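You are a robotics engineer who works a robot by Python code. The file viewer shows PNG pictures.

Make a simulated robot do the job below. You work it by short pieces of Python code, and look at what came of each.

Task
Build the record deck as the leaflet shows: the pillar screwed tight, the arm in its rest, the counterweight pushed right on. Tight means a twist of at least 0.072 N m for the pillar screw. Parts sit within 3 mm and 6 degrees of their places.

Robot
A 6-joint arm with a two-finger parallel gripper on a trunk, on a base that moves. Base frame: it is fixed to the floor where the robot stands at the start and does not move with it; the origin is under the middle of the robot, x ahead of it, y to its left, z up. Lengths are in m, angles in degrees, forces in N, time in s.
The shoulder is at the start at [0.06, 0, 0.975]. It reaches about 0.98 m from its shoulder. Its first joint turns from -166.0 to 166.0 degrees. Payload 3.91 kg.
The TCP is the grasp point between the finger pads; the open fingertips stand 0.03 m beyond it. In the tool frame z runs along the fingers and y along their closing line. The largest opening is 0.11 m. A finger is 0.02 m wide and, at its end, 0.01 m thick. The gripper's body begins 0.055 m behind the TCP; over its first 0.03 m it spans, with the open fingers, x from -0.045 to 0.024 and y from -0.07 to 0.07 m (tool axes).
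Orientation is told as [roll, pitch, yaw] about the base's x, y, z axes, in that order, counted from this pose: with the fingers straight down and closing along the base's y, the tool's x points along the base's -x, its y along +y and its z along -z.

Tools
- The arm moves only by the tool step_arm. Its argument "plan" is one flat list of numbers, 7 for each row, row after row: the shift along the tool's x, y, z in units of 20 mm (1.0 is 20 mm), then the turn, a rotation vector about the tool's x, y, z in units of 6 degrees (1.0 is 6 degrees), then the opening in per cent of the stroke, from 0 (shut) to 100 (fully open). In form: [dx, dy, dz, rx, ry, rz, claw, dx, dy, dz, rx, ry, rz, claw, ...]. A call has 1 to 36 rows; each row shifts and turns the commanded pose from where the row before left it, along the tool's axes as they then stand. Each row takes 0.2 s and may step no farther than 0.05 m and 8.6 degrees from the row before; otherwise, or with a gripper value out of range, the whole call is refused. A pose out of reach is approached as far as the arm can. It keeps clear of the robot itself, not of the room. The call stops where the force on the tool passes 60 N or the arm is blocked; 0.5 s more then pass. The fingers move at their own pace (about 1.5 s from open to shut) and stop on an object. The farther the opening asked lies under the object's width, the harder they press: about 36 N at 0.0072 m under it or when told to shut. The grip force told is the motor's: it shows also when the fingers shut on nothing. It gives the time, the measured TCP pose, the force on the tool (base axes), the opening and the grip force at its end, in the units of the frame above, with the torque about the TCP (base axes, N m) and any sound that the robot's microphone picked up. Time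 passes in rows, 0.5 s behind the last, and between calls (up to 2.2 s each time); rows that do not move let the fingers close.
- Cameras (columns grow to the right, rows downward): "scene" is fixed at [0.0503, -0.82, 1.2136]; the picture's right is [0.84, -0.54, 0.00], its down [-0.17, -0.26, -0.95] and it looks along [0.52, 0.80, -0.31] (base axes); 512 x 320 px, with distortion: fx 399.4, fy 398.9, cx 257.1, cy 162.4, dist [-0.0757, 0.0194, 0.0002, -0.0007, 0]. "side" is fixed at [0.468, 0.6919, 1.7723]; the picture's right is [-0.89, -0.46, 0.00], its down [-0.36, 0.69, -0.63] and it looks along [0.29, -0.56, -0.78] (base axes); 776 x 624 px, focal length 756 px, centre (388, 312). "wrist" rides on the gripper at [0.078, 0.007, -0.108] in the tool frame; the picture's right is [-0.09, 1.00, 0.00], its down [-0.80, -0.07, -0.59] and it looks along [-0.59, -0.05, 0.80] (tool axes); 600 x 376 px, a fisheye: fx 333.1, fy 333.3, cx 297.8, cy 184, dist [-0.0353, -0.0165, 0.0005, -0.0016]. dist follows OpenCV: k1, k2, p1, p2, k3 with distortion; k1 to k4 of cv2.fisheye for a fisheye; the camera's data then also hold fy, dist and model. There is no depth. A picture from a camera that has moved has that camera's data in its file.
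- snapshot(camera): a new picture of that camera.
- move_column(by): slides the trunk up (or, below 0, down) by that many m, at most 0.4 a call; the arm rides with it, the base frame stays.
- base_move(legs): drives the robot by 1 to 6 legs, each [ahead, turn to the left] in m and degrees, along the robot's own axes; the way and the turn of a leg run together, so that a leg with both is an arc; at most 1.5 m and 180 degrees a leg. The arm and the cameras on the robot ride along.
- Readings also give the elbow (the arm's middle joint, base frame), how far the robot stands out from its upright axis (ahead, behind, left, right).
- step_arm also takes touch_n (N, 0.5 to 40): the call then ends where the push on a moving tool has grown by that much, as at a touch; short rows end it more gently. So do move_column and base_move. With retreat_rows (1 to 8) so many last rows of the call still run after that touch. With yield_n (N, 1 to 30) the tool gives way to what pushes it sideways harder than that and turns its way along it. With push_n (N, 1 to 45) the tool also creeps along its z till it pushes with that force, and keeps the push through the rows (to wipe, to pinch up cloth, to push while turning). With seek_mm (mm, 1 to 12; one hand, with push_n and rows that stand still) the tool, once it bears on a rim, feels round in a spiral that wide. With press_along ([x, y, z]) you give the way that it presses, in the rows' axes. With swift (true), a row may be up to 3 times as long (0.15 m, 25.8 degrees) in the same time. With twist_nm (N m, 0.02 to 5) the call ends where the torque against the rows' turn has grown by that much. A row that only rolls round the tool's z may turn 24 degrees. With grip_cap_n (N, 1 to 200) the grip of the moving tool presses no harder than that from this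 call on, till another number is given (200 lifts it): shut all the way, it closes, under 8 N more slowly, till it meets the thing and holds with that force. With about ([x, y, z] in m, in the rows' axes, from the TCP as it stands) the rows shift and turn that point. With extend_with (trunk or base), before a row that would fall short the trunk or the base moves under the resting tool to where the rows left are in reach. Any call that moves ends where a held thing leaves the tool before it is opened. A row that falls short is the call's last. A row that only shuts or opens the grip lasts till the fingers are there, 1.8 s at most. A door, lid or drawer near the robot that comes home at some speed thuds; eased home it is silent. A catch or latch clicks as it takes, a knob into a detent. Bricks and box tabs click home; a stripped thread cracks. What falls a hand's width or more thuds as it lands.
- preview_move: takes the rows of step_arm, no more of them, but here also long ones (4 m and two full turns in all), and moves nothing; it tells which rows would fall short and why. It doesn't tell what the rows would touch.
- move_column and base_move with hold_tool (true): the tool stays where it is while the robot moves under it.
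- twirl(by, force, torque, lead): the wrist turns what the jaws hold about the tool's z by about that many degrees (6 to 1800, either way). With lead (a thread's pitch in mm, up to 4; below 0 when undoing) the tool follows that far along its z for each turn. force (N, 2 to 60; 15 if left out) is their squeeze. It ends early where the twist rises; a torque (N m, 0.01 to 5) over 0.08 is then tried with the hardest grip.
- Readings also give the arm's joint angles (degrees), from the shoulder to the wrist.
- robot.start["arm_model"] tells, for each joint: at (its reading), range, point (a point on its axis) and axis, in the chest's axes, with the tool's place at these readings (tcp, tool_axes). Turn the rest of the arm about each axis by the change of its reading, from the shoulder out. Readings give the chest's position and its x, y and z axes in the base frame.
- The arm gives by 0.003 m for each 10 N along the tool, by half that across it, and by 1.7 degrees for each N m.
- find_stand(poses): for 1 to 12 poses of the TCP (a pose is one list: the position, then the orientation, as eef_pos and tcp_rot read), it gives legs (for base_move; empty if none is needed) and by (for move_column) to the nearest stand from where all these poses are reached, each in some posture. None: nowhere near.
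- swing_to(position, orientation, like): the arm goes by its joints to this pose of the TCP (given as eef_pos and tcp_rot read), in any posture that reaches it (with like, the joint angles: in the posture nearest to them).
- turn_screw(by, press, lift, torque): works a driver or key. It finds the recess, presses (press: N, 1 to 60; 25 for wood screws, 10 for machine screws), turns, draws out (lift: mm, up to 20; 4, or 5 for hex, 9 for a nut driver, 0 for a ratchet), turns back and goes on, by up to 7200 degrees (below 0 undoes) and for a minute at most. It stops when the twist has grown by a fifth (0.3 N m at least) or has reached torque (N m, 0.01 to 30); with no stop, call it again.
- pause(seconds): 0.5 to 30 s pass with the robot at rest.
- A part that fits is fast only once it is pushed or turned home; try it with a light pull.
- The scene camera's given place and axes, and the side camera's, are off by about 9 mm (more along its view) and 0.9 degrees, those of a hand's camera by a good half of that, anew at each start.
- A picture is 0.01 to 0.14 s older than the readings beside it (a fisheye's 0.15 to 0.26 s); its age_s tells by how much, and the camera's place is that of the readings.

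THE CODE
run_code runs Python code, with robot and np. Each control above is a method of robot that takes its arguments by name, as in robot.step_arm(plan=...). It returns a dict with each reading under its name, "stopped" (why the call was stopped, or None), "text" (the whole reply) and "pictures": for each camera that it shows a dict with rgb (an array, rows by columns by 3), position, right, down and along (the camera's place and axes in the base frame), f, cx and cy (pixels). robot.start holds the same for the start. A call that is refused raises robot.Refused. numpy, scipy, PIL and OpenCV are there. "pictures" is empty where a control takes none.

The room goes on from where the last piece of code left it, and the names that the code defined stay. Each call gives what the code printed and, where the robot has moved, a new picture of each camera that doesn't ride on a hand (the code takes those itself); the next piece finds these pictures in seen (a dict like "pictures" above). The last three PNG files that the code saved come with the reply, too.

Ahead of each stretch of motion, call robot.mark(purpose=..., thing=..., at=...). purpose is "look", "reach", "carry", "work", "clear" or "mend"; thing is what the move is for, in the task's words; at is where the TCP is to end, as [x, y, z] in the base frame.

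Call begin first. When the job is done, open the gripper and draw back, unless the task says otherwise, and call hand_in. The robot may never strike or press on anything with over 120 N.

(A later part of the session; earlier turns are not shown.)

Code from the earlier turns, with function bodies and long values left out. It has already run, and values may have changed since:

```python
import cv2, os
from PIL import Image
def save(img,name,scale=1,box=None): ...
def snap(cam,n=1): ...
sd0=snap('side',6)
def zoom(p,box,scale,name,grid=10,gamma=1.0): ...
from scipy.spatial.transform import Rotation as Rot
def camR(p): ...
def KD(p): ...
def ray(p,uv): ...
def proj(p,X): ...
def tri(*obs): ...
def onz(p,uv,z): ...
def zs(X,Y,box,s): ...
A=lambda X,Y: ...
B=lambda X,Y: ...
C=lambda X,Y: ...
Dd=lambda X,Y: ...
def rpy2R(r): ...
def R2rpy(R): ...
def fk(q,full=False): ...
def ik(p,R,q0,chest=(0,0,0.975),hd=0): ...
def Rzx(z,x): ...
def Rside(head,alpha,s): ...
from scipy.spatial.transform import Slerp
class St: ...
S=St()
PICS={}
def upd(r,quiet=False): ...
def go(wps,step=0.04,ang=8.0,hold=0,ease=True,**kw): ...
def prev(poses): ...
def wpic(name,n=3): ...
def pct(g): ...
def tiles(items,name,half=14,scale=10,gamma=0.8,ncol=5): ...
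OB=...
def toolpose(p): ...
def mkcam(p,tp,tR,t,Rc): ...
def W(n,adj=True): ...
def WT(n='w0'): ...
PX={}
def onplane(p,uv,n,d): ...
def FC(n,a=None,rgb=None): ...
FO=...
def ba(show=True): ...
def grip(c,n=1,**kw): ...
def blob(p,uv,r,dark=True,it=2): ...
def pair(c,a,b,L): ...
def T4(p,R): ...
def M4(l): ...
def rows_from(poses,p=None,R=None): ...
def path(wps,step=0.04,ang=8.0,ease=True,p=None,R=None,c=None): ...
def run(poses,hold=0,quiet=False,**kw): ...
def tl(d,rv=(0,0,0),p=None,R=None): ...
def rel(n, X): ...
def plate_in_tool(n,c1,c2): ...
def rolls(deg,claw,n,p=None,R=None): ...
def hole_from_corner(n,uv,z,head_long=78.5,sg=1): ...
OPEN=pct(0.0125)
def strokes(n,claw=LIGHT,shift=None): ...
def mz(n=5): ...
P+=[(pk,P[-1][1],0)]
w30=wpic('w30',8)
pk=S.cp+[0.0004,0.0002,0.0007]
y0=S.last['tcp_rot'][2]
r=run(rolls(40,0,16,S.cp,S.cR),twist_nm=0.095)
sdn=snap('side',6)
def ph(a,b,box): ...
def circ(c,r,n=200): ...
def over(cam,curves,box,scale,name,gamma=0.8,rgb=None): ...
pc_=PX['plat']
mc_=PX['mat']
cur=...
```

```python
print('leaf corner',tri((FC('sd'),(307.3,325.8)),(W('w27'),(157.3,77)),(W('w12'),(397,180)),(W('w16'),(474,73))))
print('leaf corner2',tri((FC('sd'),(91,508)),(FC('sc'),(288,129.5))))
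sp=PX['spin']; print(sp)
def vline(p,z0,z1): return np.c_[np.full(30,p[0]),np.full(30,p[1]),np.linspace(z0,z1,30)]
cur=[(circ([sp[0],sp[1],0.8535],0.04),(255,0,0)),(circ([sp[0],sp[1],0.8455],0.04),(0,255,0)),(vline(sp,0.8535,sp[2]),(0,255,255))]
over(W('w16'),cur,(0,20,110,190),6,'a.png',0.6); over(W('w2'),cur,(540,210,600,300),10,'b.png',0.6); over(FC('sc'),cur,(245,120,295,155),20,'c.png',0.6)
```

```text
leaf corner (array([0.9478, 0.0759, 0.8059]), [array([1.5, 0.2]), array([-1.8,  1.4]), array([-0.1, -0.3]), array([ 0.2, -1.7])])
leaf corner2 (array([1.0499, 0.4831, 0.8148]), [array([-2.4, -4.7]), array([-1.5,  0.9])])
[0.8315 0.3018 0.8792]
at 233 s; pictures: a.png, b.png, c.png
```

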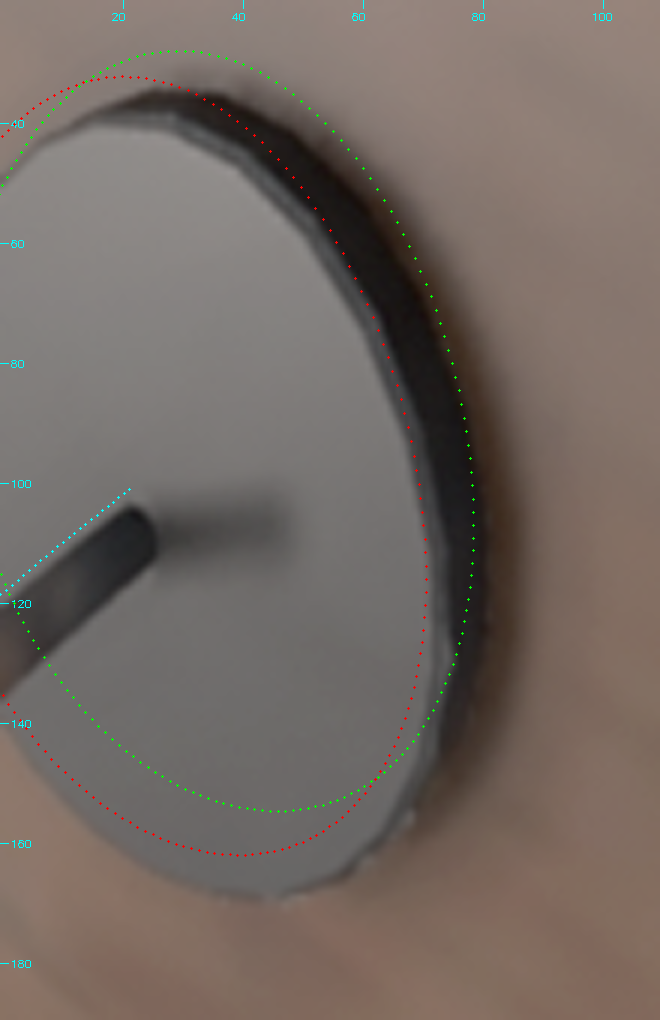

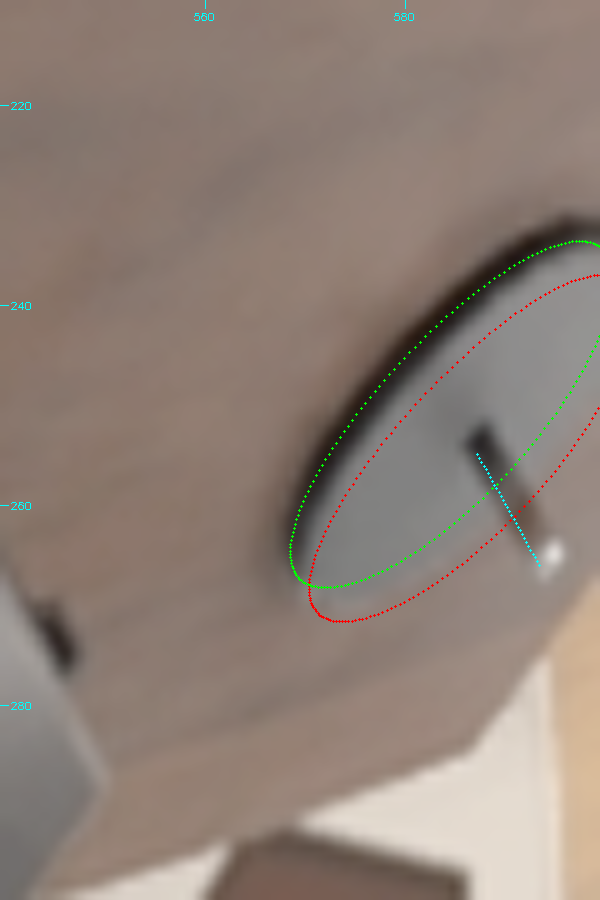

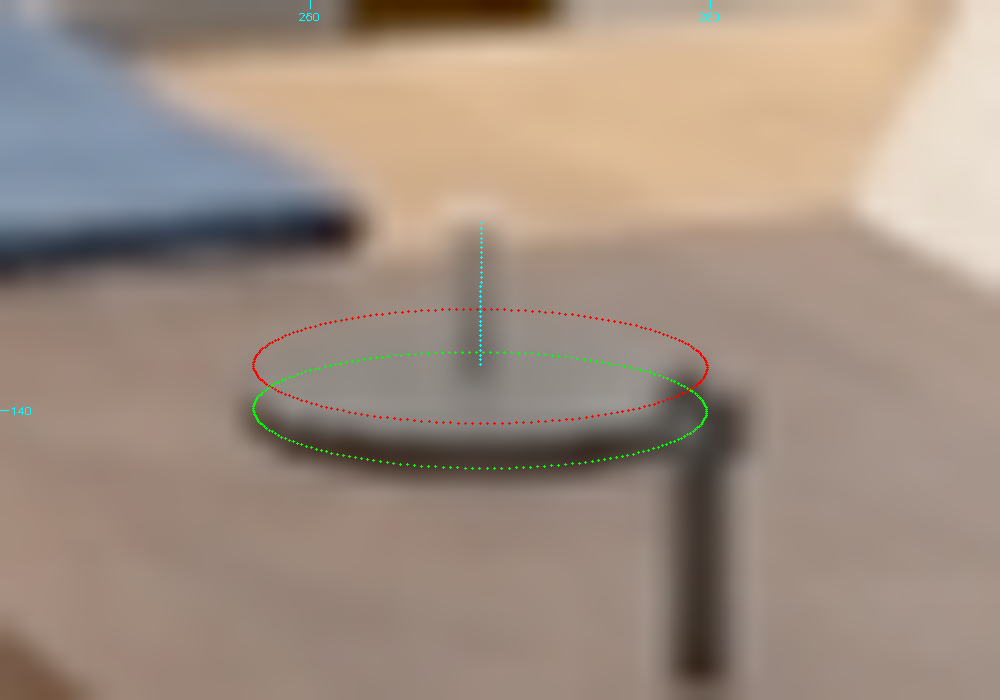

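```python
OB['spb']={'w16':(21.3,107.8),'w2':(587.4,253.3)}; FO['spb']={'sd':(292.9,451.3),'sc':(268.4,138.2)}
OB['spin']={'w2':(594.6,265)}
OB['dFR']={'w16':(479,166.7),'w27':(190,61.2)}; OB['dNR'].update({'w27':(572.5,130.2),'w12':(48.8,198.2)})
OB['rb']={'w12':(119.5,142.5),'w27':(454,184.5)}; FO['rb']={'sd':(385.3,389.3)}
OB['qR']={'w7':(229.2,138.3),'w16':(377.7,206),'w27':(294.6,122)}
OB['pin2']={'w7':(289.6,192.6),'w27':(287.3,227)}
OB['leaf']={'w27':(157.3,77),'w12':(397,180),'w16':(474,73)}
OB['s2'].update({'w25':(291,120.9),'w26':(293.2,145)})
OB['ph']={'w9':(429.7,53),'w25':(440.7,219.3)}
OB['hub']={'w2':(190.3,26),'w0':(44.3,138.6),'w25':(548.5,174),'w1':(20.5,66.7)}
tiles([(k+' '+n,PICS[n],uv) for k in ('spb','spin','dFR','dNR','rb','qR','pin2','leaf','ph','hub') for n,uv in OB[k].items()],'a.png',12,8,0.6,7)
ba()
```

```text
t [ 0.0725  0.0094 -0.1001] rot [-0.1119 -0.1001 -0.1035] dl,hw,dz,dY,g2,g3 [ 0.0011 -0.0003  0.0014 -0.0156  0.0047  0.0047] 
sd [0.0003 0.0002 0.0005 0.0009 0.0017 0.0009 0.0002 0.0001 0.0006 0.0006 0.0005 0.0004] rms 0.732593600885112 {'sc': array([ 0.002 ,  0.001 , -0.0073,  0.0019,  0.0023, -0.004 ]), 'sd': array([ 0.008 , -0.0015,  0.0023,  0.    , -0.003 ,  0.0013])}
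puck [ 0.5245 -0.1112  0.8234] [ 0.3  0.  -0.2 -0.3 -0.   0.2  0.1  0.  -0.  -0.   0.1  0.   0.1  0. ]
plat [ 0.6615 -0.1416  0.8381] [ 0.1  0.1 -0.   0.   0.1  0.   0.2  0.2]
phL [ 0.5041 -0.1868  0.8253] [-0.1  0.2 -0.1 -0.4 -0.   0.   0.1  0.   0.8 -0.   0.   0.1]
phR [ 0.4889 -0.2447  0.8247] [ 0.1 -0.1 -0.1  0.1  0.2  0.  -0.1 -0. ]
bNL [0.4404 0.0367 0.8049] [ 0.1  0.6 -0.8 -0.3 -0.2  0.3 -0.3  1.1]
dNR [0.6659 0.1111 0.8441] [ 0.3  0.2  0.3  0.   0.3 -0.4  0.1 -0.3 -0.3 -0.1 -0.1 -0.3]
hs [0.4942 0.0012 0.827 ] [-0.1 -0.   0.1 -0.1 -0.1  0.1]
cw [ 0.5218 -0.0601  0.8235] [ 0.1  0.3 -0.1  0.1  0.2 -0.2 -0.2 -0.   0.1 -0.1  0.1  0.1]
pin [ 0.4971 -0.2159  0.8688] [-0.2 -0.7  0.1  0.5  0.1  0.1 -0.  -0.1 -0.   0.2  0.5 -0.1]
s1 [ 0.4776 -0.2887  0.8189] [ 0.1  0.2  0.1 -0.3 -0.  -0.1  0.   0.1 -0.2 -0.2  0.1  0.4 -0.1  0.1  0.1  0.5]
s2 [ 0.4659 -0.332   0.8191] [-0.2 -0.3  0.2 -0.3 -0.1 -0.2 -0.1 -0.1  0.2  0.   0.1  0.1 -0.2  0.   0.1 -0.3 -0.  -0.3]
pc1 [ 0.5201 -0.1812  0.824 ] [ 0.2  0.3 -0.1 -0.  -0.  -0.1]
pc2 [ 0.4989 -0.2574  0.8252] [ 0.   0.3 -0.  -0.2]
pc3 [ 0.4727 -0.2498  0.8253] [ 0.   0.2 -0.  -0.1]
pc4 [ 0.4938 -0.1739  0.8229] [-0.  -0.2  0.   0.1]
big [0.8688 0.1281 0.8451] [ 0.  -0.   0.1  0.  -0.  -0. ]
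dhL [0.8752 0.1575 0.8443] [-0.   0.1 -0.3 -0.   0.2  0.2]
dhR [0.863  0.0986 0.8447] [0. 0. 0. 0.]
dFL [0.9792 0.3946 0.8446] [ 0.  -0.5 -0.1  0.2 -0.6 -0.9]
bFL [ 0.7998 -0.0603  0.8031] [-0.2 -0.1 -0.1 -0.2 -1.8 -0. ]
hc1 [ 0.4725 -0.2724  0.8095] [-0.  -0.3  0.1  0.1  0.1 -0.2 -0.2  0.4 -0.1  0.2]
qL [0.8738 0.1569 0.8472] [-0.1  0.2 -0.2 -0.2]
qc1 [0.8622 0.1693 0.8479] [ 0.1 -0.1  0.1  0.1]
qc2 [0.8893 0.1636 0.8476] [ 0. -0.  0.  0.]
spb [0.8282 0.3023 0.8536] [-0.  -0.1 -0.  -0.   0.1 -0.1 -0.2 -0. ]
spin [0.8284 0.3027 0.8815] [-0.3  0.3 -0.2 -0.4  0.1  0.4]
dFR [0.9092 0.0605 0.8445] [-0.  -0.  -0.1  0.1  0.3  0.   0.5  0.1]
rb [0.7648 0.1497 0.8446] [0.3 0.1 0.  0.2 0.6 0.4]
qR [0.8611 0.0985 0.8483] [-0.  -0.1 -0.1  0.1 -0.1 -0. ]
pin2 [0.8669 0.1276 0.8931] [-0.1 -0.1 -0.1  0.1]
leaf [0.9482 0.0753 0.8051] [ 0.   0.  -0.2  0.2  0.1 -0.2]
ph [ 0.4971 -0.2158  0.8202] [ 0.1  0.1  0.1 -0.2]
hub [ 0.4306 -0.1649  0.8319] [ 0.1 -0.5 -0.2  0.1 -0.3  0.2  0.1 -0.2 -0.2 -0.  -0.  -0.4]
bNR [ 0.3217 -0.4079  0.8056] [-0.1  0.  -0.1 -0.1]
dNL [0.7353 0.4427 0.843 ] [ 0.3 -0.1  0.1  0.1]
mat [ 0.602  -0.3642  0.8296] [-0.3  0.2 -0.2 -0.3]
drvhole [ 0.3685 -0.3929  0.8388] [-0.  0. -0. -0.]
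[ 0.8 -0.   1.2  0.3 -0.5 -0.2 -0.   0.4  0.2  0.1  0.4  0.   0.5 -0.4 -0.4 -0.1  0.4 -0.3  0.  -0.1 -0.5  0.7  1.1  0.7 -1.2 -0.  -0.2  0.3] [ 0.3 -1.7 -1.  -2.5] [-1.5 -0.1  0.2  0.7  0.8 -0.6 -0.8  0.2 -1.8 -0.9  1.   0.3  0.2 -0.6  0.5 -0.3  0.3  0.2  0.4  0.6 -0.5 -1.5]
at 233 s; pictures: a.png
```

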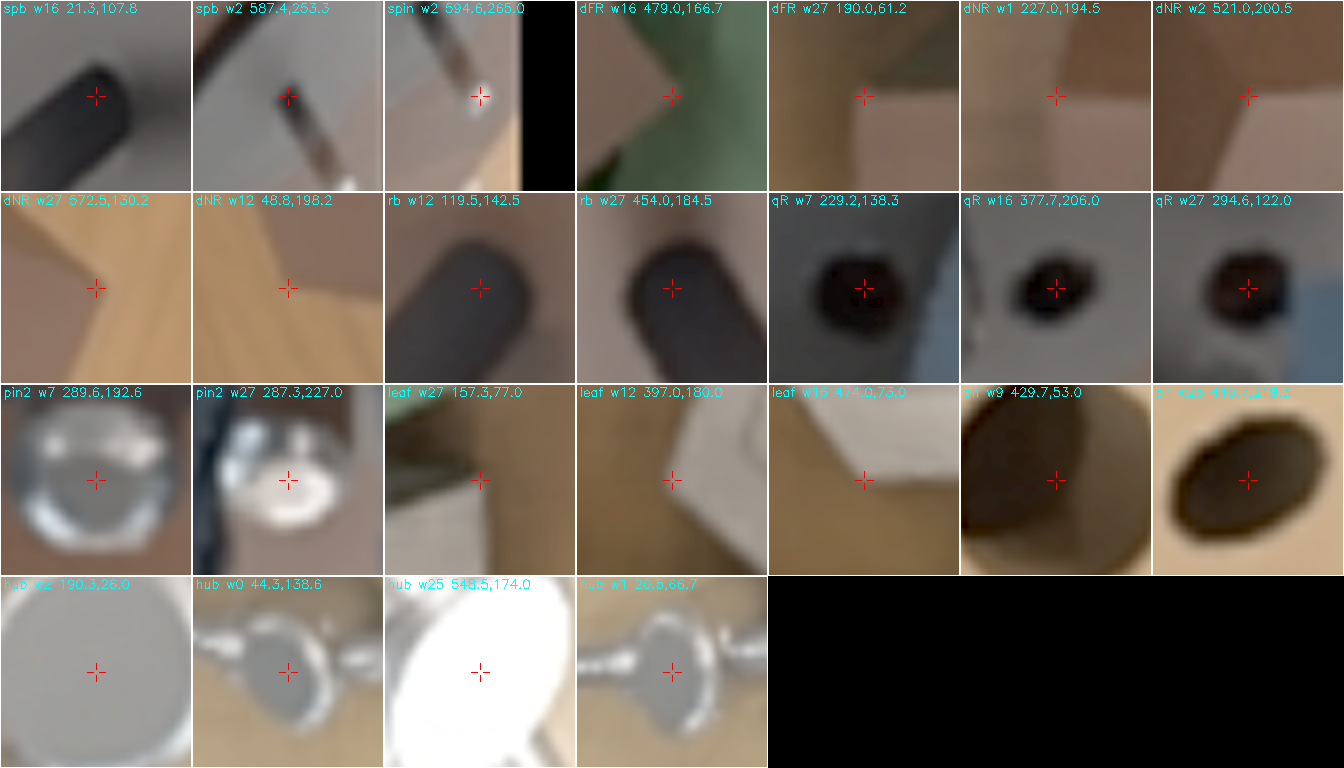

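```python
CH=np.array([0.1208,0.0003,0.9745])
def boxpts(x,y,z,n=(3,3,3)): return np.array(np.meshgrid(np.linspace(*x,n[0]),np.linspace(*y,n[1]),np.linspace(*z,n[2]))).reshape(3,-1).T
def cylpts(r,z0,z1,n=4):
    a=np.linspace(0,2*np.pi,16,endpoint=False); return np.array([[r*np.cos(t),r*np.sin(t),z] for t in a for z in np.linspace(z0,z1,n)])
def handpts(g):
    h=g/2; D={}
    for s in (1,-1):
        D['fin%+d'%s]=np.vstack([boxpts((-.01,.01),(s*h,s*(h+.01)),(.002,.0315),(3,2,6)),boxpts((-.0105,.0105),(s*h,s*(h+.0145)),(-.055,.002),(3,2,10))])
    D['body']=np.vstack([boxpts((-.025,.025),(-.056,.056),(-.105,-.055),(5,7,5)),boxpts((-.046,-.024),(-.03,.03),(-.115,-.065))])
    D['flange']=cylpts(.04,-.17,-.105); D['cam']=np.vstack([boxpts((.065,.112),(-.012,.028),(-.145,-.1)),boxpts((.04,.08),(0,.015),(-.15,-.12))])
    return D
def sd_box(P,c,half,yaw):
    q=np.abs((P-c)@Rot.from_euler('z',yaw,degrees=True).as_matrix())-half; return np.linalg.norm(np.maximum(q,0),axis=1)+np.minimum(q.max(1),0)
def sd_cyl(P,c,r,z0,z1):
    q=np.c_[np.hypot(P[:,0]-c[0],P[:,1]-c[1])-r,np.abs(P[:,2]-(z0+z1)/2)-(z1-z0)/2]; return np.linalg.norm(np.maximum(q,0),axis=1)+np.minimum(q.max(1),0)
dc=(PX['dNR']+PX['dFL'])/2; DY=-11.7; DU=np.array([np.cos(np.radians(DY)),np.sin(np.radians(DY)),0]); DV=np.array([-DU[1],DU[0],0])
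SP=np.array([0.8283,0.3024,0.8815]); PL=np.array([0.6615,-0.1416,0.838]); MT=np.array([0.602,-0.3642,0.8285])
lb=PX['leaf']; lt=np.array([1.095,0.04,1.065]); ln=np.cross(DV,lt-lb); ln/=np.linalg.norm(ln); ln*=-np.sign(ln[0])
OBS={'table':lambda P:sd_box(P,np.array([0.79,0.06,0.78]),np.array([0.405,0.70,0.02]),-11.5),
'board':lambda P:sd_box(P,np.array([0.561,-0.234,0.80]),np.array([0.187,0.23,0.0055]),-15),
'deck':lambda P:sd_box(P,np.array([dc[0],dc[1],0.8225]),np.array([0.125,0.17,0.022]),DY),
'rest':lambda P:sd_cyl(P,PX['rb'],0.012,0.84,0.895),'pillar':lambda P:sd_cyl(P,PX['pin2'],0.011,0.84,0.893),
'sub':lambda P:sd_cyl(P,SP,0.04,0.84,0.853),'spindle':lambda P:sd_cyl(P,SP,0.004,0.84,0.8815),
'platter':lambda P:sd_cyl(P,PL,0.1,0.826,0.838),'mat':lambda P:sd_cyl(P,MT,0.095,0.8255,0.8285),
'stand1':lambda P:sd_cyl(P,PL,0.04,0.80,0.826),'stand2':lambda P:sd_cyl(P,MT,0.04,0.80,0.8255),
'puck':lambda P:sd_cyl(P,PX['puck'],0.02,0.80,0.8235),'cw':lambda P:sd_cyl(P,PX['cw'],0.015,0.80,0.8235),
'block':lambda P:sd_box(P,np.array([0.497,-0.216,0.812]),np.array([0.021,0.031,0.009]),-14.5),
'arm':lambda P:sd_box(P,np.array([0.452,-0.10,0.818]),np.array([0.027,0.115,0.014]),-15),
'driver':lambda P:sd_box(P,np.array([0.385,-0.33,0.822]),np.array([0.018,0.10,0.018]),-15),
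'green':lambda P:sd_cyl(P,[0.945,-0.085],0.11,0.8,0.88),'blue':lambda P:sd_box(P,np.array([0.79,0.68,0.815]),np.array([0.19,0.17,0.02]),-11),
'leaflet':lambda P:np.maximum.reduce([(P-lb)@ln,P[:,2]-1.07,-(P-lb)@DV,(P-lb)@DV-0.43])}
def check(poses,held=None,skip=(),lim=0.02,q0=None,sub=2,p0=None):
    q=S.q.copy() if q0 is None else q0; best={}; qs=[]; pl=[(S.cp,S.cR,S.claw) if p0 is None else p0]+list(poses)
    for i in range(1,len(pl)):
        sl=Slerp([0,1],Rot.from_matrix([pl[i-1][1],pl[i][1]]))
        for u in np.linspace(0,1,sub+1)[1:]:
            p=pl[i-1][0]+u*(pl[i][0]-pl[i-1][0]); R=sl(u).as_matrix(); g=(pl[i-1][2]+u*(pl[i][2]-pl[i-1][2]))*0.0011
            q,e=ik(p,R,q,CH); D={k:v@R.T+p for k,v in handpts(g if held is None else held[0]).items()}
            Pj=[x+CH for x in fk(q,True)[2]]; wr=Pj[4]; f=wr-Pj[3]; f/=np.linalg.norm(f); ax=np.cross(f,R[:,2]); ax/=np.linalg.norm(ax)+1e-9
            Rw=Rzx(ax,f); D['wrist']=cylpts(.045,-.058,.058)@Rw.T+wr; D['forearm']=cylpts(.05,-.3,-.03,6)@Rzx(f,ax).T+wr
            if held is not None: D['held']=held[1]@R.T+p
            for k,P in D.items():
                for o,fn in OBS.items():
                    if o in skip or (k,o) in skip: continue
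                    d=fn(P).min()
                    if d<lim and d<best.get((k,o),(9,))[0]: best[(k,o)]=(round(float(d)*1000,1)/1000,i)
        qs.append(q.copy())
        if e>1e-3: print('unreach',i,e)
    qs=np.array(qs); print('q min',np.round(qs.min(0)),'max',np.round(qs.max(0)),'end',np.round(qs[-1]),'max step',np.round(np.abs(np.diff(qs,axis=0)).max(0)) if len(qs)>1 else 0)
    print(sorted([(v,k) for k,v in best.items()])); return qs[-1]
def edgepose(C,Rr,zu,head,theta,alpha,g,d,below=0.0,rs=0.02):
    # hand pose with the lower finger's face at the disc's lower rim edge; disc tilted by theta about the stand's far edge
    h=np.array([np.cos(np.radians(head)),np.sin(np.radians(head)),0]); th=np.radians(theta)
    E=np.array([C[0],C[1],zu])+h*rs-(Rr+rs)*(h*np.cos(th)-np.array([0,0,np.sin(th)]))
    R=Rside(head,alpha,-1)   # tool y points down
    return E+R@np.array([0,below-g/2,d-0.03]),R
HP=-68; G0=0.078
pre=edgepose(PL,0.1,0.826,HP,0,5,G0,-0.015,0.002); ins=edgepose(PL,0.1,0.826,HP,0,5,G0,0.038,0.002)
print(pre[0],ins[0],R2rpy(pre[1]))
S.cp=S.p.copy(); S.cR=S.R.copy()
Pgo=path([(S.cp+[0,0,0.06],None,13),((0.76,0.05,0.985),Rside(-50,70,-1),35),((0.635,0.0,0.96),Rside(HP,25,-1),pct(G0)),(pre[0]+[0,0,0.03],pre[1],pct(G0)),(pre[0]+[0,0,0.004],pre[1],pct(G0))],step=0.045,c=13)
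qq=check(Pgo,p0=(S.cp,S.cR,13)); prev(Pgo)
check([(ins[0],ins[1],pct(G0))]+[edgepose(PL,0.1,0.826,HP,t,max(5,t),G0,0.038)+(pct(G0),) for t in (3,6,9,11.5)]+[edgepose(PL,0.1,0.826,HP,11.5,11.5,0.012,0.038)+(pct(0.012),)],skip=('platter',),q0=qq,p0=(pre[0],pre[1],pct(G0)))
```

```text
[ 0.6085 -0.0103  0.8668] [ 0.6282 -0.0593  0.8622] [-85.   0.  22.]
q min [-27.  18.   0.  59. -84.  52. -80.] max [ -8.  50.   0. 130.  -0.  86.  80.] end [-27.  42.   0. 129. -84.  86.  80.] max step [ 2.  7.  0.  6. 11.  6. 13.]
[((0.0075, 1), ('fin-1', 'pillar')), ((0.011699999999999999, 1), ('fin+1', 'pillar')), ((0.011800000000000001, 19), ('fin+1', 'board')), ((0.0136, 19), ('fin+1', 'platter')), ((0.013699999999999999, 1), ('fin-1', 'deck')), ((0.013900000000000001, 1), ('fin+1', 'deck')), ((0.0173, 19), ('fin+1', 'table')), ((0.0198, 19), ('body', 'table'))]
19 rows: every row is in reach
q min [-19.  36.   0. 128. -92.  78.  75.] max [-18.  43.   0. 130. -91.  85.  82.] end [-19.  41.   0. 129. -91.  78.  80.] max step [1. 5. 0. 1. 0. 3. 4.]
[((0.0032, 1), ('fin+1', 'board')), ((0.0048, 6), ('body', 'board')), ((0.0087, 1), ('fin+1', 'table')), ((0.0103, 6), ('body', 'table')), ((0.011, 1), ('cam', 'arm'))]
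at 233 s; pictures: scene, side
```

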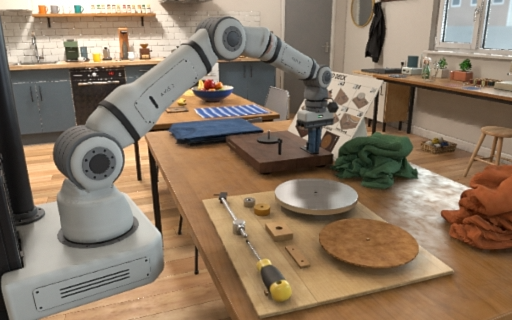

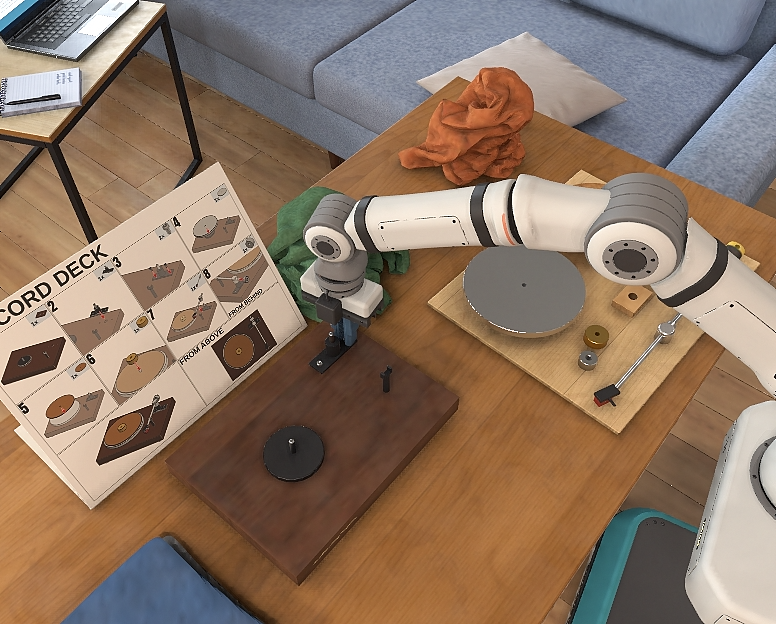

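```python
robot.mark(purpose='clear',thing='pillar screw',at=(S.p+[0,0,0.06]).tolist())
grip(13)
robot.mark(purpose='reach',thing='platter',at=ins[0].tolist())
run(Pgo,hold=2)
w31=wpic('w31',6)
cur=[(circ(PL,0.1,400),(255,0,0)),(circ(PL-[0,0,0.012],0.1,400),(0,255,0)),(circ([PL[0],PL[1],0.8055],0.03),(0,255,255))]
over(W('w31'),cur,(0,0,600,376),2,'a.png',0.7); over(W('w31'),cur,(280,0,440,250),5,'b.png',0.6)
```

```text
t 234.1 p [0.8602, 0.0989, 0.8796] r [0.4, 0.0, 88.1] F [0.1, -0.5, 0.0] M [-0.03, -0.01, -0.02] gap 0.0144 grip 0.1 q [-8.3, 51.0, 0.0, 62.4, -0.1, 67.0, -79.9] stop None ['mean force: [-0.12, -0.1, 0.22]', "joints allow a turn about the tool's z of: [250.0, -90.0]"]
t 238.4 p [0.6104, -0.0124, 0.8724] r [-85.0, 0.1, 22.3] F [-0.1, 0.3, -0.1] M [0.01, 0.01, 0.01] gap 0.0784 grip 0.1 q [-26.7, 41.9, 0.0, 128.5, -84.8, 85.9, 80.3] stop None ['mean force: [0.27, -0.13, -0.55]', "joints allow a turn about the tool's z of: [90.0, -250.0]"]
   meas-cmd [ 1.9 -2.1  1.6] [-0.04  0.09  0.3 ]
w31 cam in tool [ 0.0785  0.0091 -0.1096] [ 0.0378 -0.0701  0.0746]
at 238 s; pictures: scene, side, a.png, b.png
```

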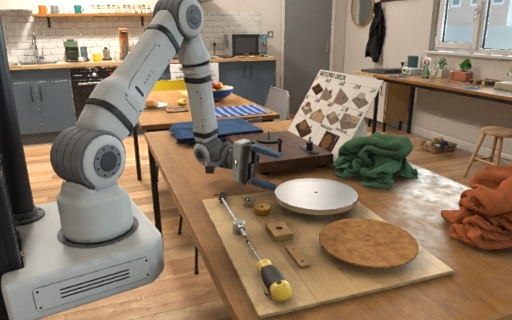

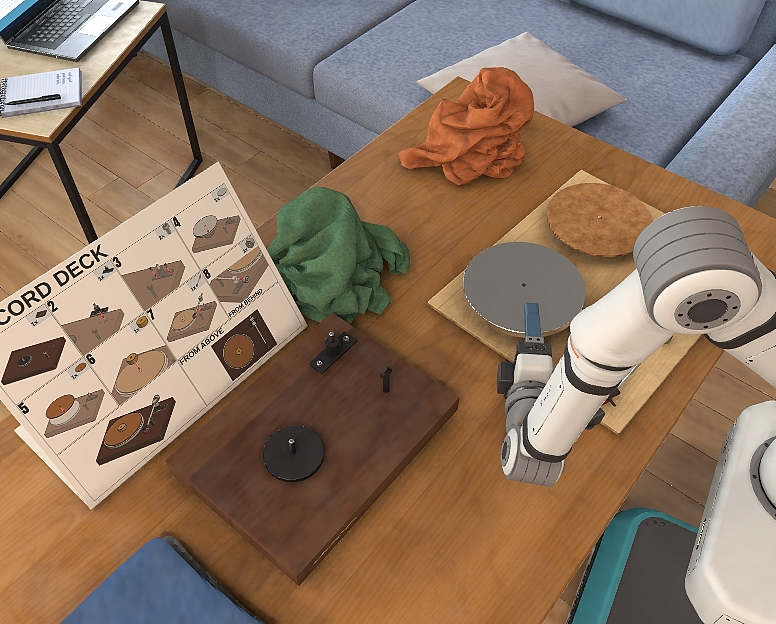

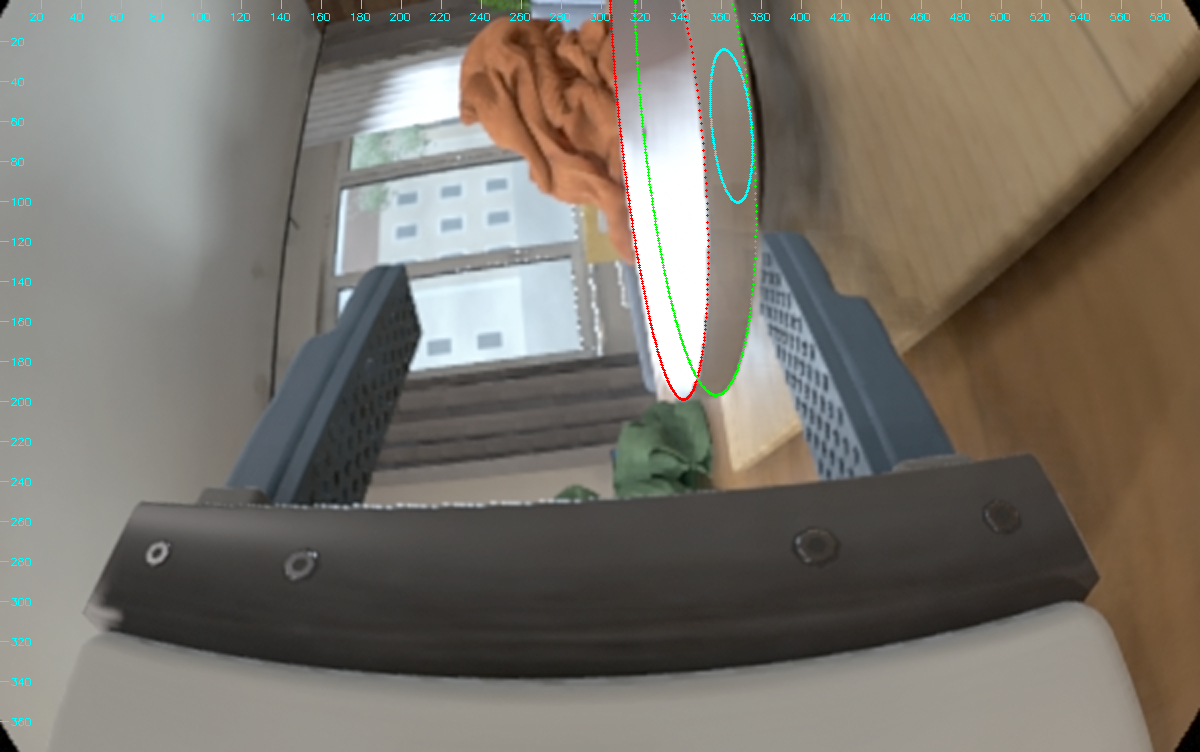

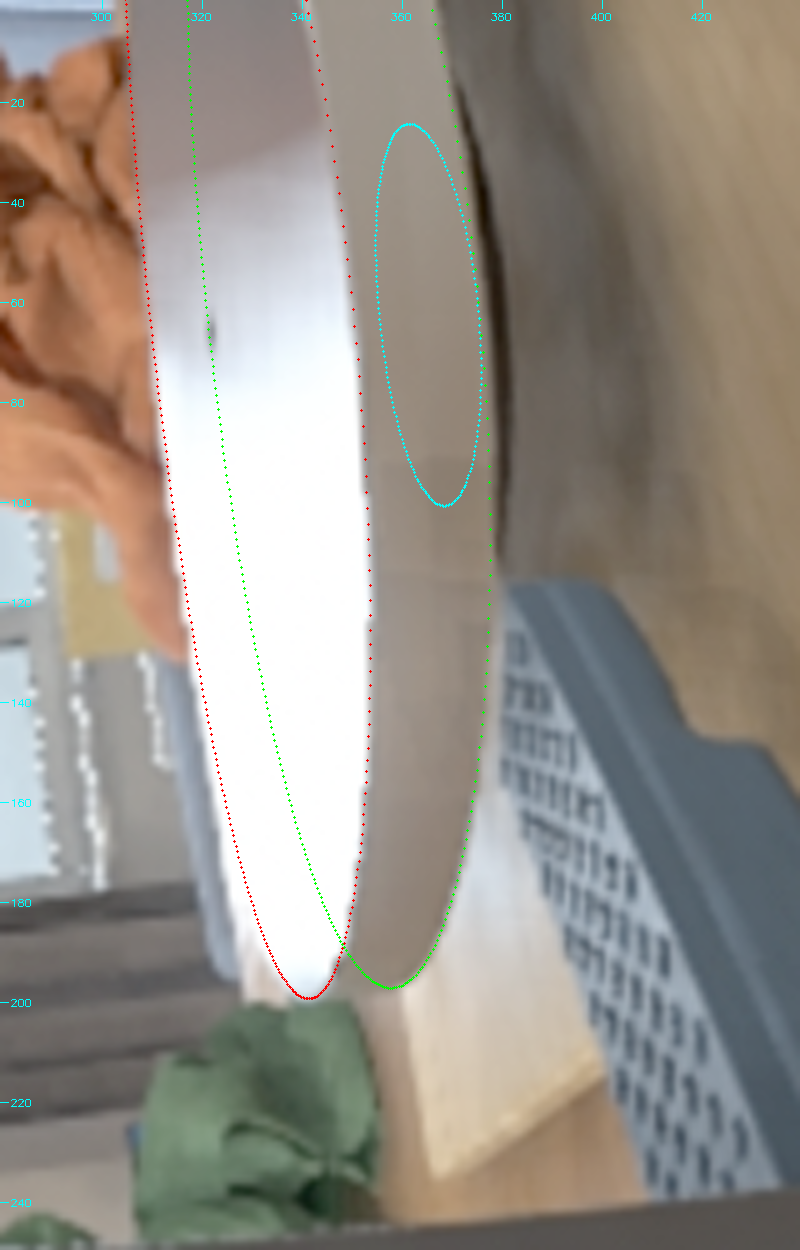

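```python
cur=[(circ([PL[0],PL[1],0.8055],r_,150),c_) for r_,c_ in ((0.04,(255,0,0)),(0.05,(0,255,0)),(0.06,(0,255,255)))]
over(W('w31'),cur,(340,0,420,150),8,'b.png',0.6)
tp,tR=toolpose(w31); print(tp,tp-S.cp,R2rpy(tR))
h=np.array([np.cos(np.radians(HP)),np.sin(np.radians(HP)),0]); E=np.array([PL[0],PL[1],0.826])-0.1*h; print('rim in tool',rel('w31',E))
print(onplane(W('w31'),[(350,61),(353.3,110),(353.2,150)],[0,0,1],0.838)[:,:2]-PL[:2])
```

```text
[ 0.6105 -0.011   0.8711] [ 0.0021 -0.0007  0.0004] [-85.0188   0.0598  22.3317]
rim in tool [0.0019 0.0415 0.044 ]
[[-0.063   0.0774]
 [-0.0432  0.0901]
 [-0.022   0.0978]]
at 238 s; pictures: b.png
```

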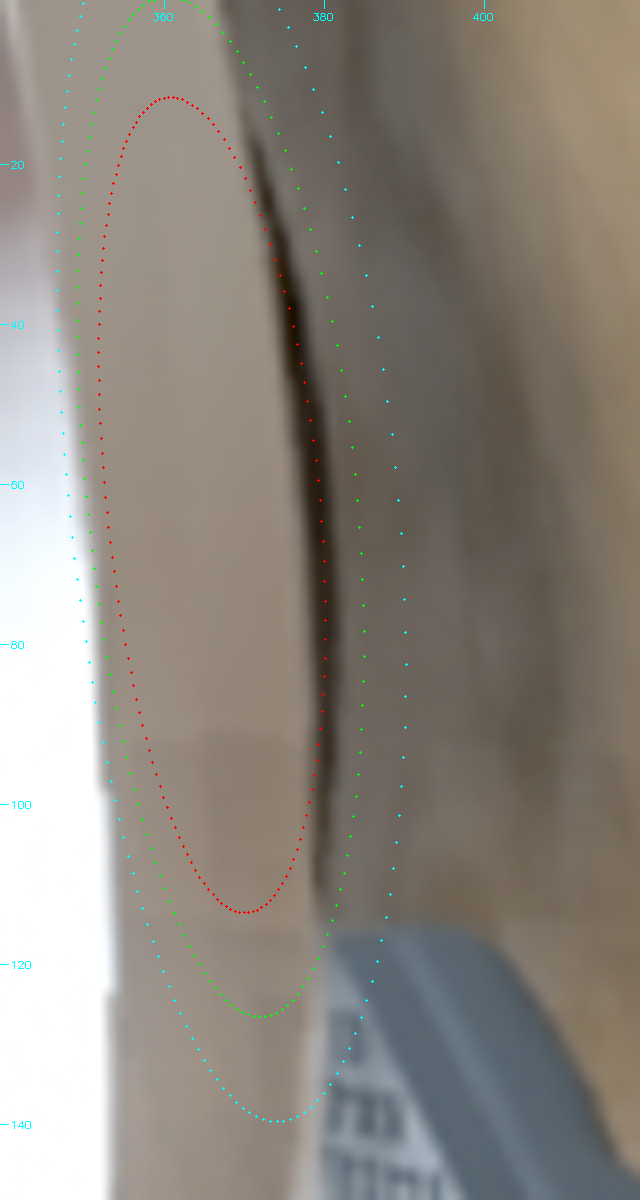

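```python
S.cp=S.cp+[0.002,-0.0008,0.0005]; S.cR=Rot.from_euler('z',0.3,degrees=True).as_matrix()@S.cR
OBS['stand1']=lambda P:sd_cyl(P,PL,0.046,0.80,0.826); OBS['stand2']=lambda P:sd_cyl(P,MT,0.046,0.80,0.8255)
a=edgepose(PL,0.1,0.826,HP,0,5,G0,-0.007,0.002); ins=edgepose(PL,0.1,0.826,HP,0,5,G0,0.039,0.0017)
run(path([a,ins],step=0.005,ease=False),touch_n=4,hold=1)
w32=wpic('w32',6)
cur=[(circ(PL,0.1,400),(255,0,0)),(circ(PL-[0,0,0.012],0.1,400),(0,255,0))]
over(W('w32'),cur,(280,0,480,260),4,'a.png',0.6); print('rim in tool',rel('w32',E))
```

```text
t 241.0 p [0.6278, -0.0605, 0.8624] r [-85.0, 0.1, 21.8] F [-0.9, 1.3, 0.3] M [0.02, 0.0, -0.03] gap 0.0782 grip 0.1 q [-19.2, 43.2, 0.0, 128.2, -91.9, 84.6, 81.4] stop None ["joints allow a turn about the tool's z of: [90.0, -250.0]"]
   meas-cmd [-0.8 -0.3  0. ] [-0.04  0.09 -0.2 ]
w32 cam in tool [ 0.0789  0.0069 -0.1077] [0.0072 0.0731 0.0214]
rim in tool [-0.0004  0.037  -0.0088]
at 241 s; pictures: scene, side, a.png
```

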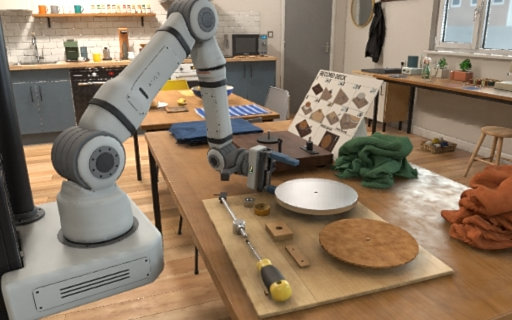

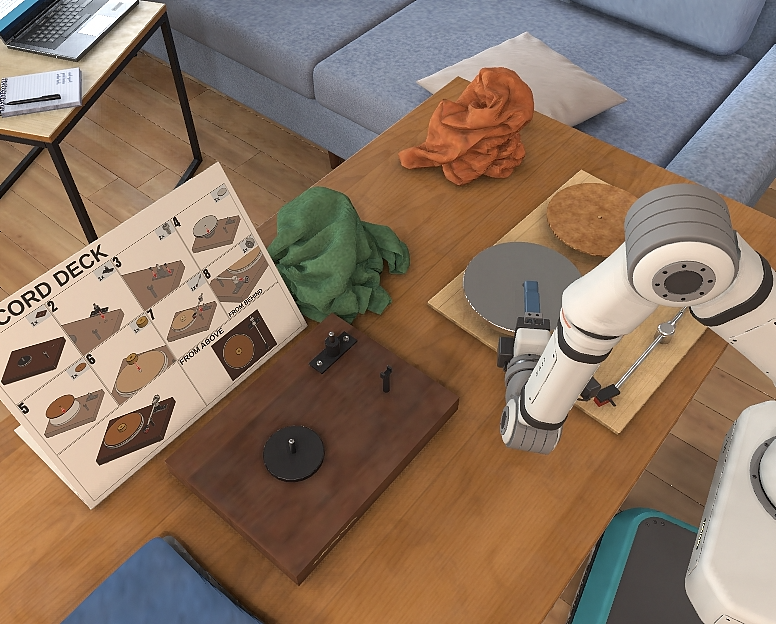

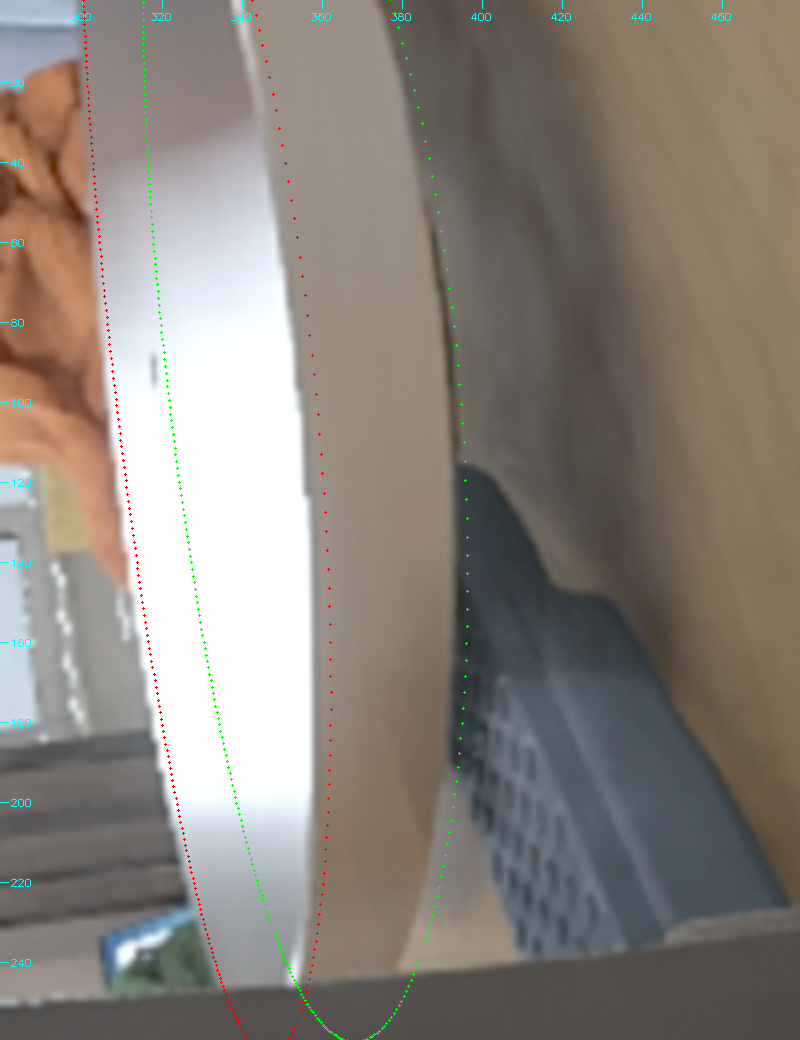

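```python
def ep(t,g,gc=None,C=PL,Rr=0.1,zu=0.8268,head=HP,d=0.039,a0=5): 
    p_,R_=edgepose(C,Rr,zu,head,t,max(a0,t),g,d,0,0.045); return (p_,R_,pct(g if gc is None else gc))
TH=10.5
P=[ep(t,G0) for t in (0.3,1.5,3.3,5.4,7.5,9.3,TH)]
gs=np.r_[np.linspace(G0,0.022,8)[1:],0.016,0.0125]
for i,g in enumerate(gs): P.append(ep(TH,g,gs[i+1] if i+1<len(gs) else 0.008))
P+=[ep(TH,0.0115,0.0)]*2
check(P,skip=('platter',))
run(P)
w33=wpic('w33',6); save(w33['rgb'],'a.png',2)
```

```text
q min [-19.  36.   0. 129. -92.  79.  75.] max [-18.  43.   0. 130. -91.  85.  81.] end [-19.  41.   0. 129. -91.  79.  80.] max step [0. 2. 0. 0. 0. 2. 2.]
[((0.005, 1), ('fin+1', 'board')), ((0.0067, 18), ('body', 'board')), ((0.0105, 1), ('fin+1', 'table')), ((0.012199999999999999, 18), ('body', 'table')), ((0.0128, 1), ('cam', 'arm')), ((0.0136, 2), ('fin+1', 'stand1'))]
t 244.8 p [0.6277, -0.0611, 0.8562] r [-79.8, 0.0, 22.1] F [0.7, -0.2, -0.1] M [-0.01, -0.12, 0.04] gap 0.0131 grip 24.4 q [-18.7, 41.1, 0.0, 129.1, -91.7, 79.4, 80.1] stop None ["joints allow a turn about the tool's z of: [90.0, -250.0]"]
   meas-cmd [-1.  -0.8 -1. ] [-0.28 -0.11  0.1 ]
w33 cam in tool [ 0.0793  0.0073 -0.1079] [ 0.0221 -0.1611  0.0414]
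at 245 s; pictures: scene, side, a.png
```

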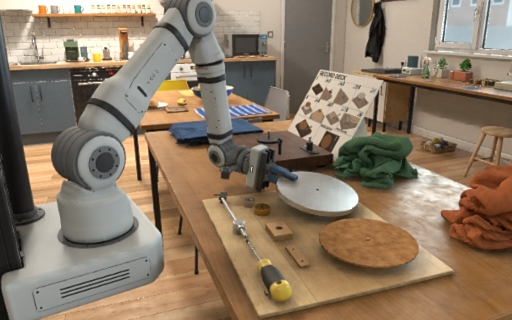

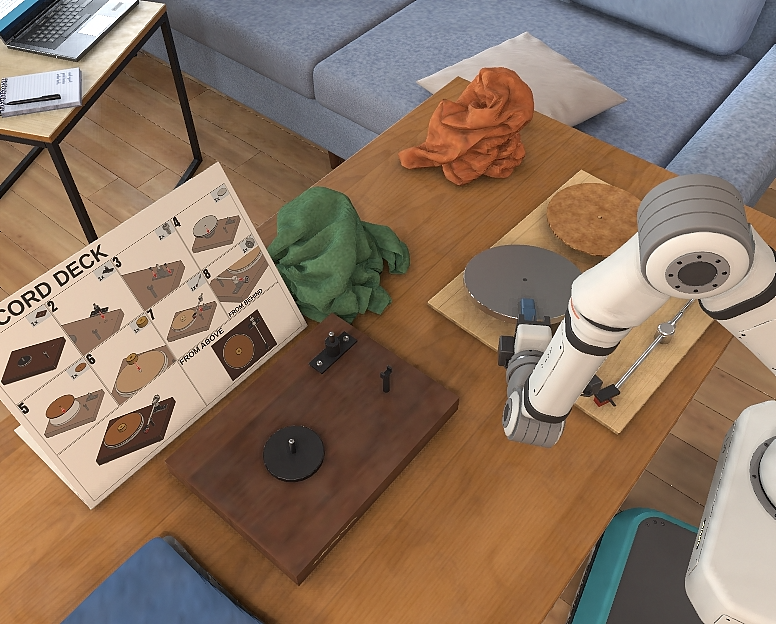

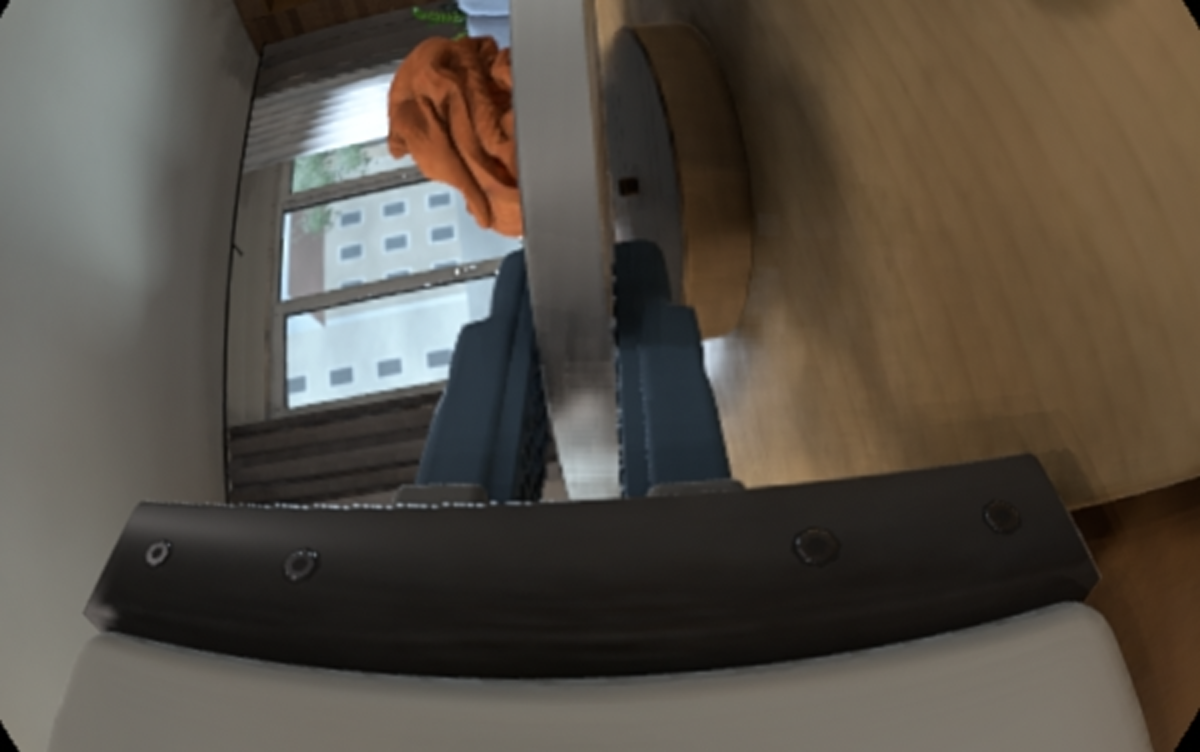

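```python
grip(0)
print('peg in tool',rel('w33',np.array([PL[0],PL[1],0.826])))
robot.mark(purpose='carry',thing='platter',at=[0.738,0.321,0.868])
go([(S.cp+[0,0,0.012],Rside(HP,9,-1),0),(S.cp+[0,0,0.045],Rside(HP+2,3,-1),0)],step=0.012,ang=3,hold=3)
w34=wpic('w34',6); save(w34['rgb'],'a.png',2)
```

```text
t 245.1 p [0.6277, -0.0611, 0.8562] r [-79.8, 0.0, 22.1] F [0.7, -0.6, 0.0] M [-0.05, -0.04, 0.01] gap 0.0131 grip 24.4 q [-18.7, 41.1, 0.0, 129.1, -91.7, 79.4, 80.1] stop None ['mean force: [0.44, -0.55, -0.74]', "joints allow a turn about the tool's z of: [90.0, -250.0]"]
peg in tool [-0.0006  0.0138  0.0916]
t 247.6 p [0.6288, -0.0596, 0.9014] r [-86.8, 0.2, 24.2] F [-0.1, -0.1, -10.9] M [0.92, 0.39, 0.01] gap 0.0132 grip 24.3 q [-19.1, 37.7, 0.0, 130.9, -94.3, 85.9, 78.4] stop None ['mean force: [-0.09, 0.08, -10.77]', "joints allow a turn about the tool's z of: [90.0, -250.0]"]
   meas-cmd [ 0.1  0.7 -0.8] [0.1  0.26 0.2 ]
w34 cam in tool [ 0.0803  0.0077 -0.1067] [ 0.0133  0.0366 -0.039 ]
at 248 s; pictures: scene, side, a.png
```

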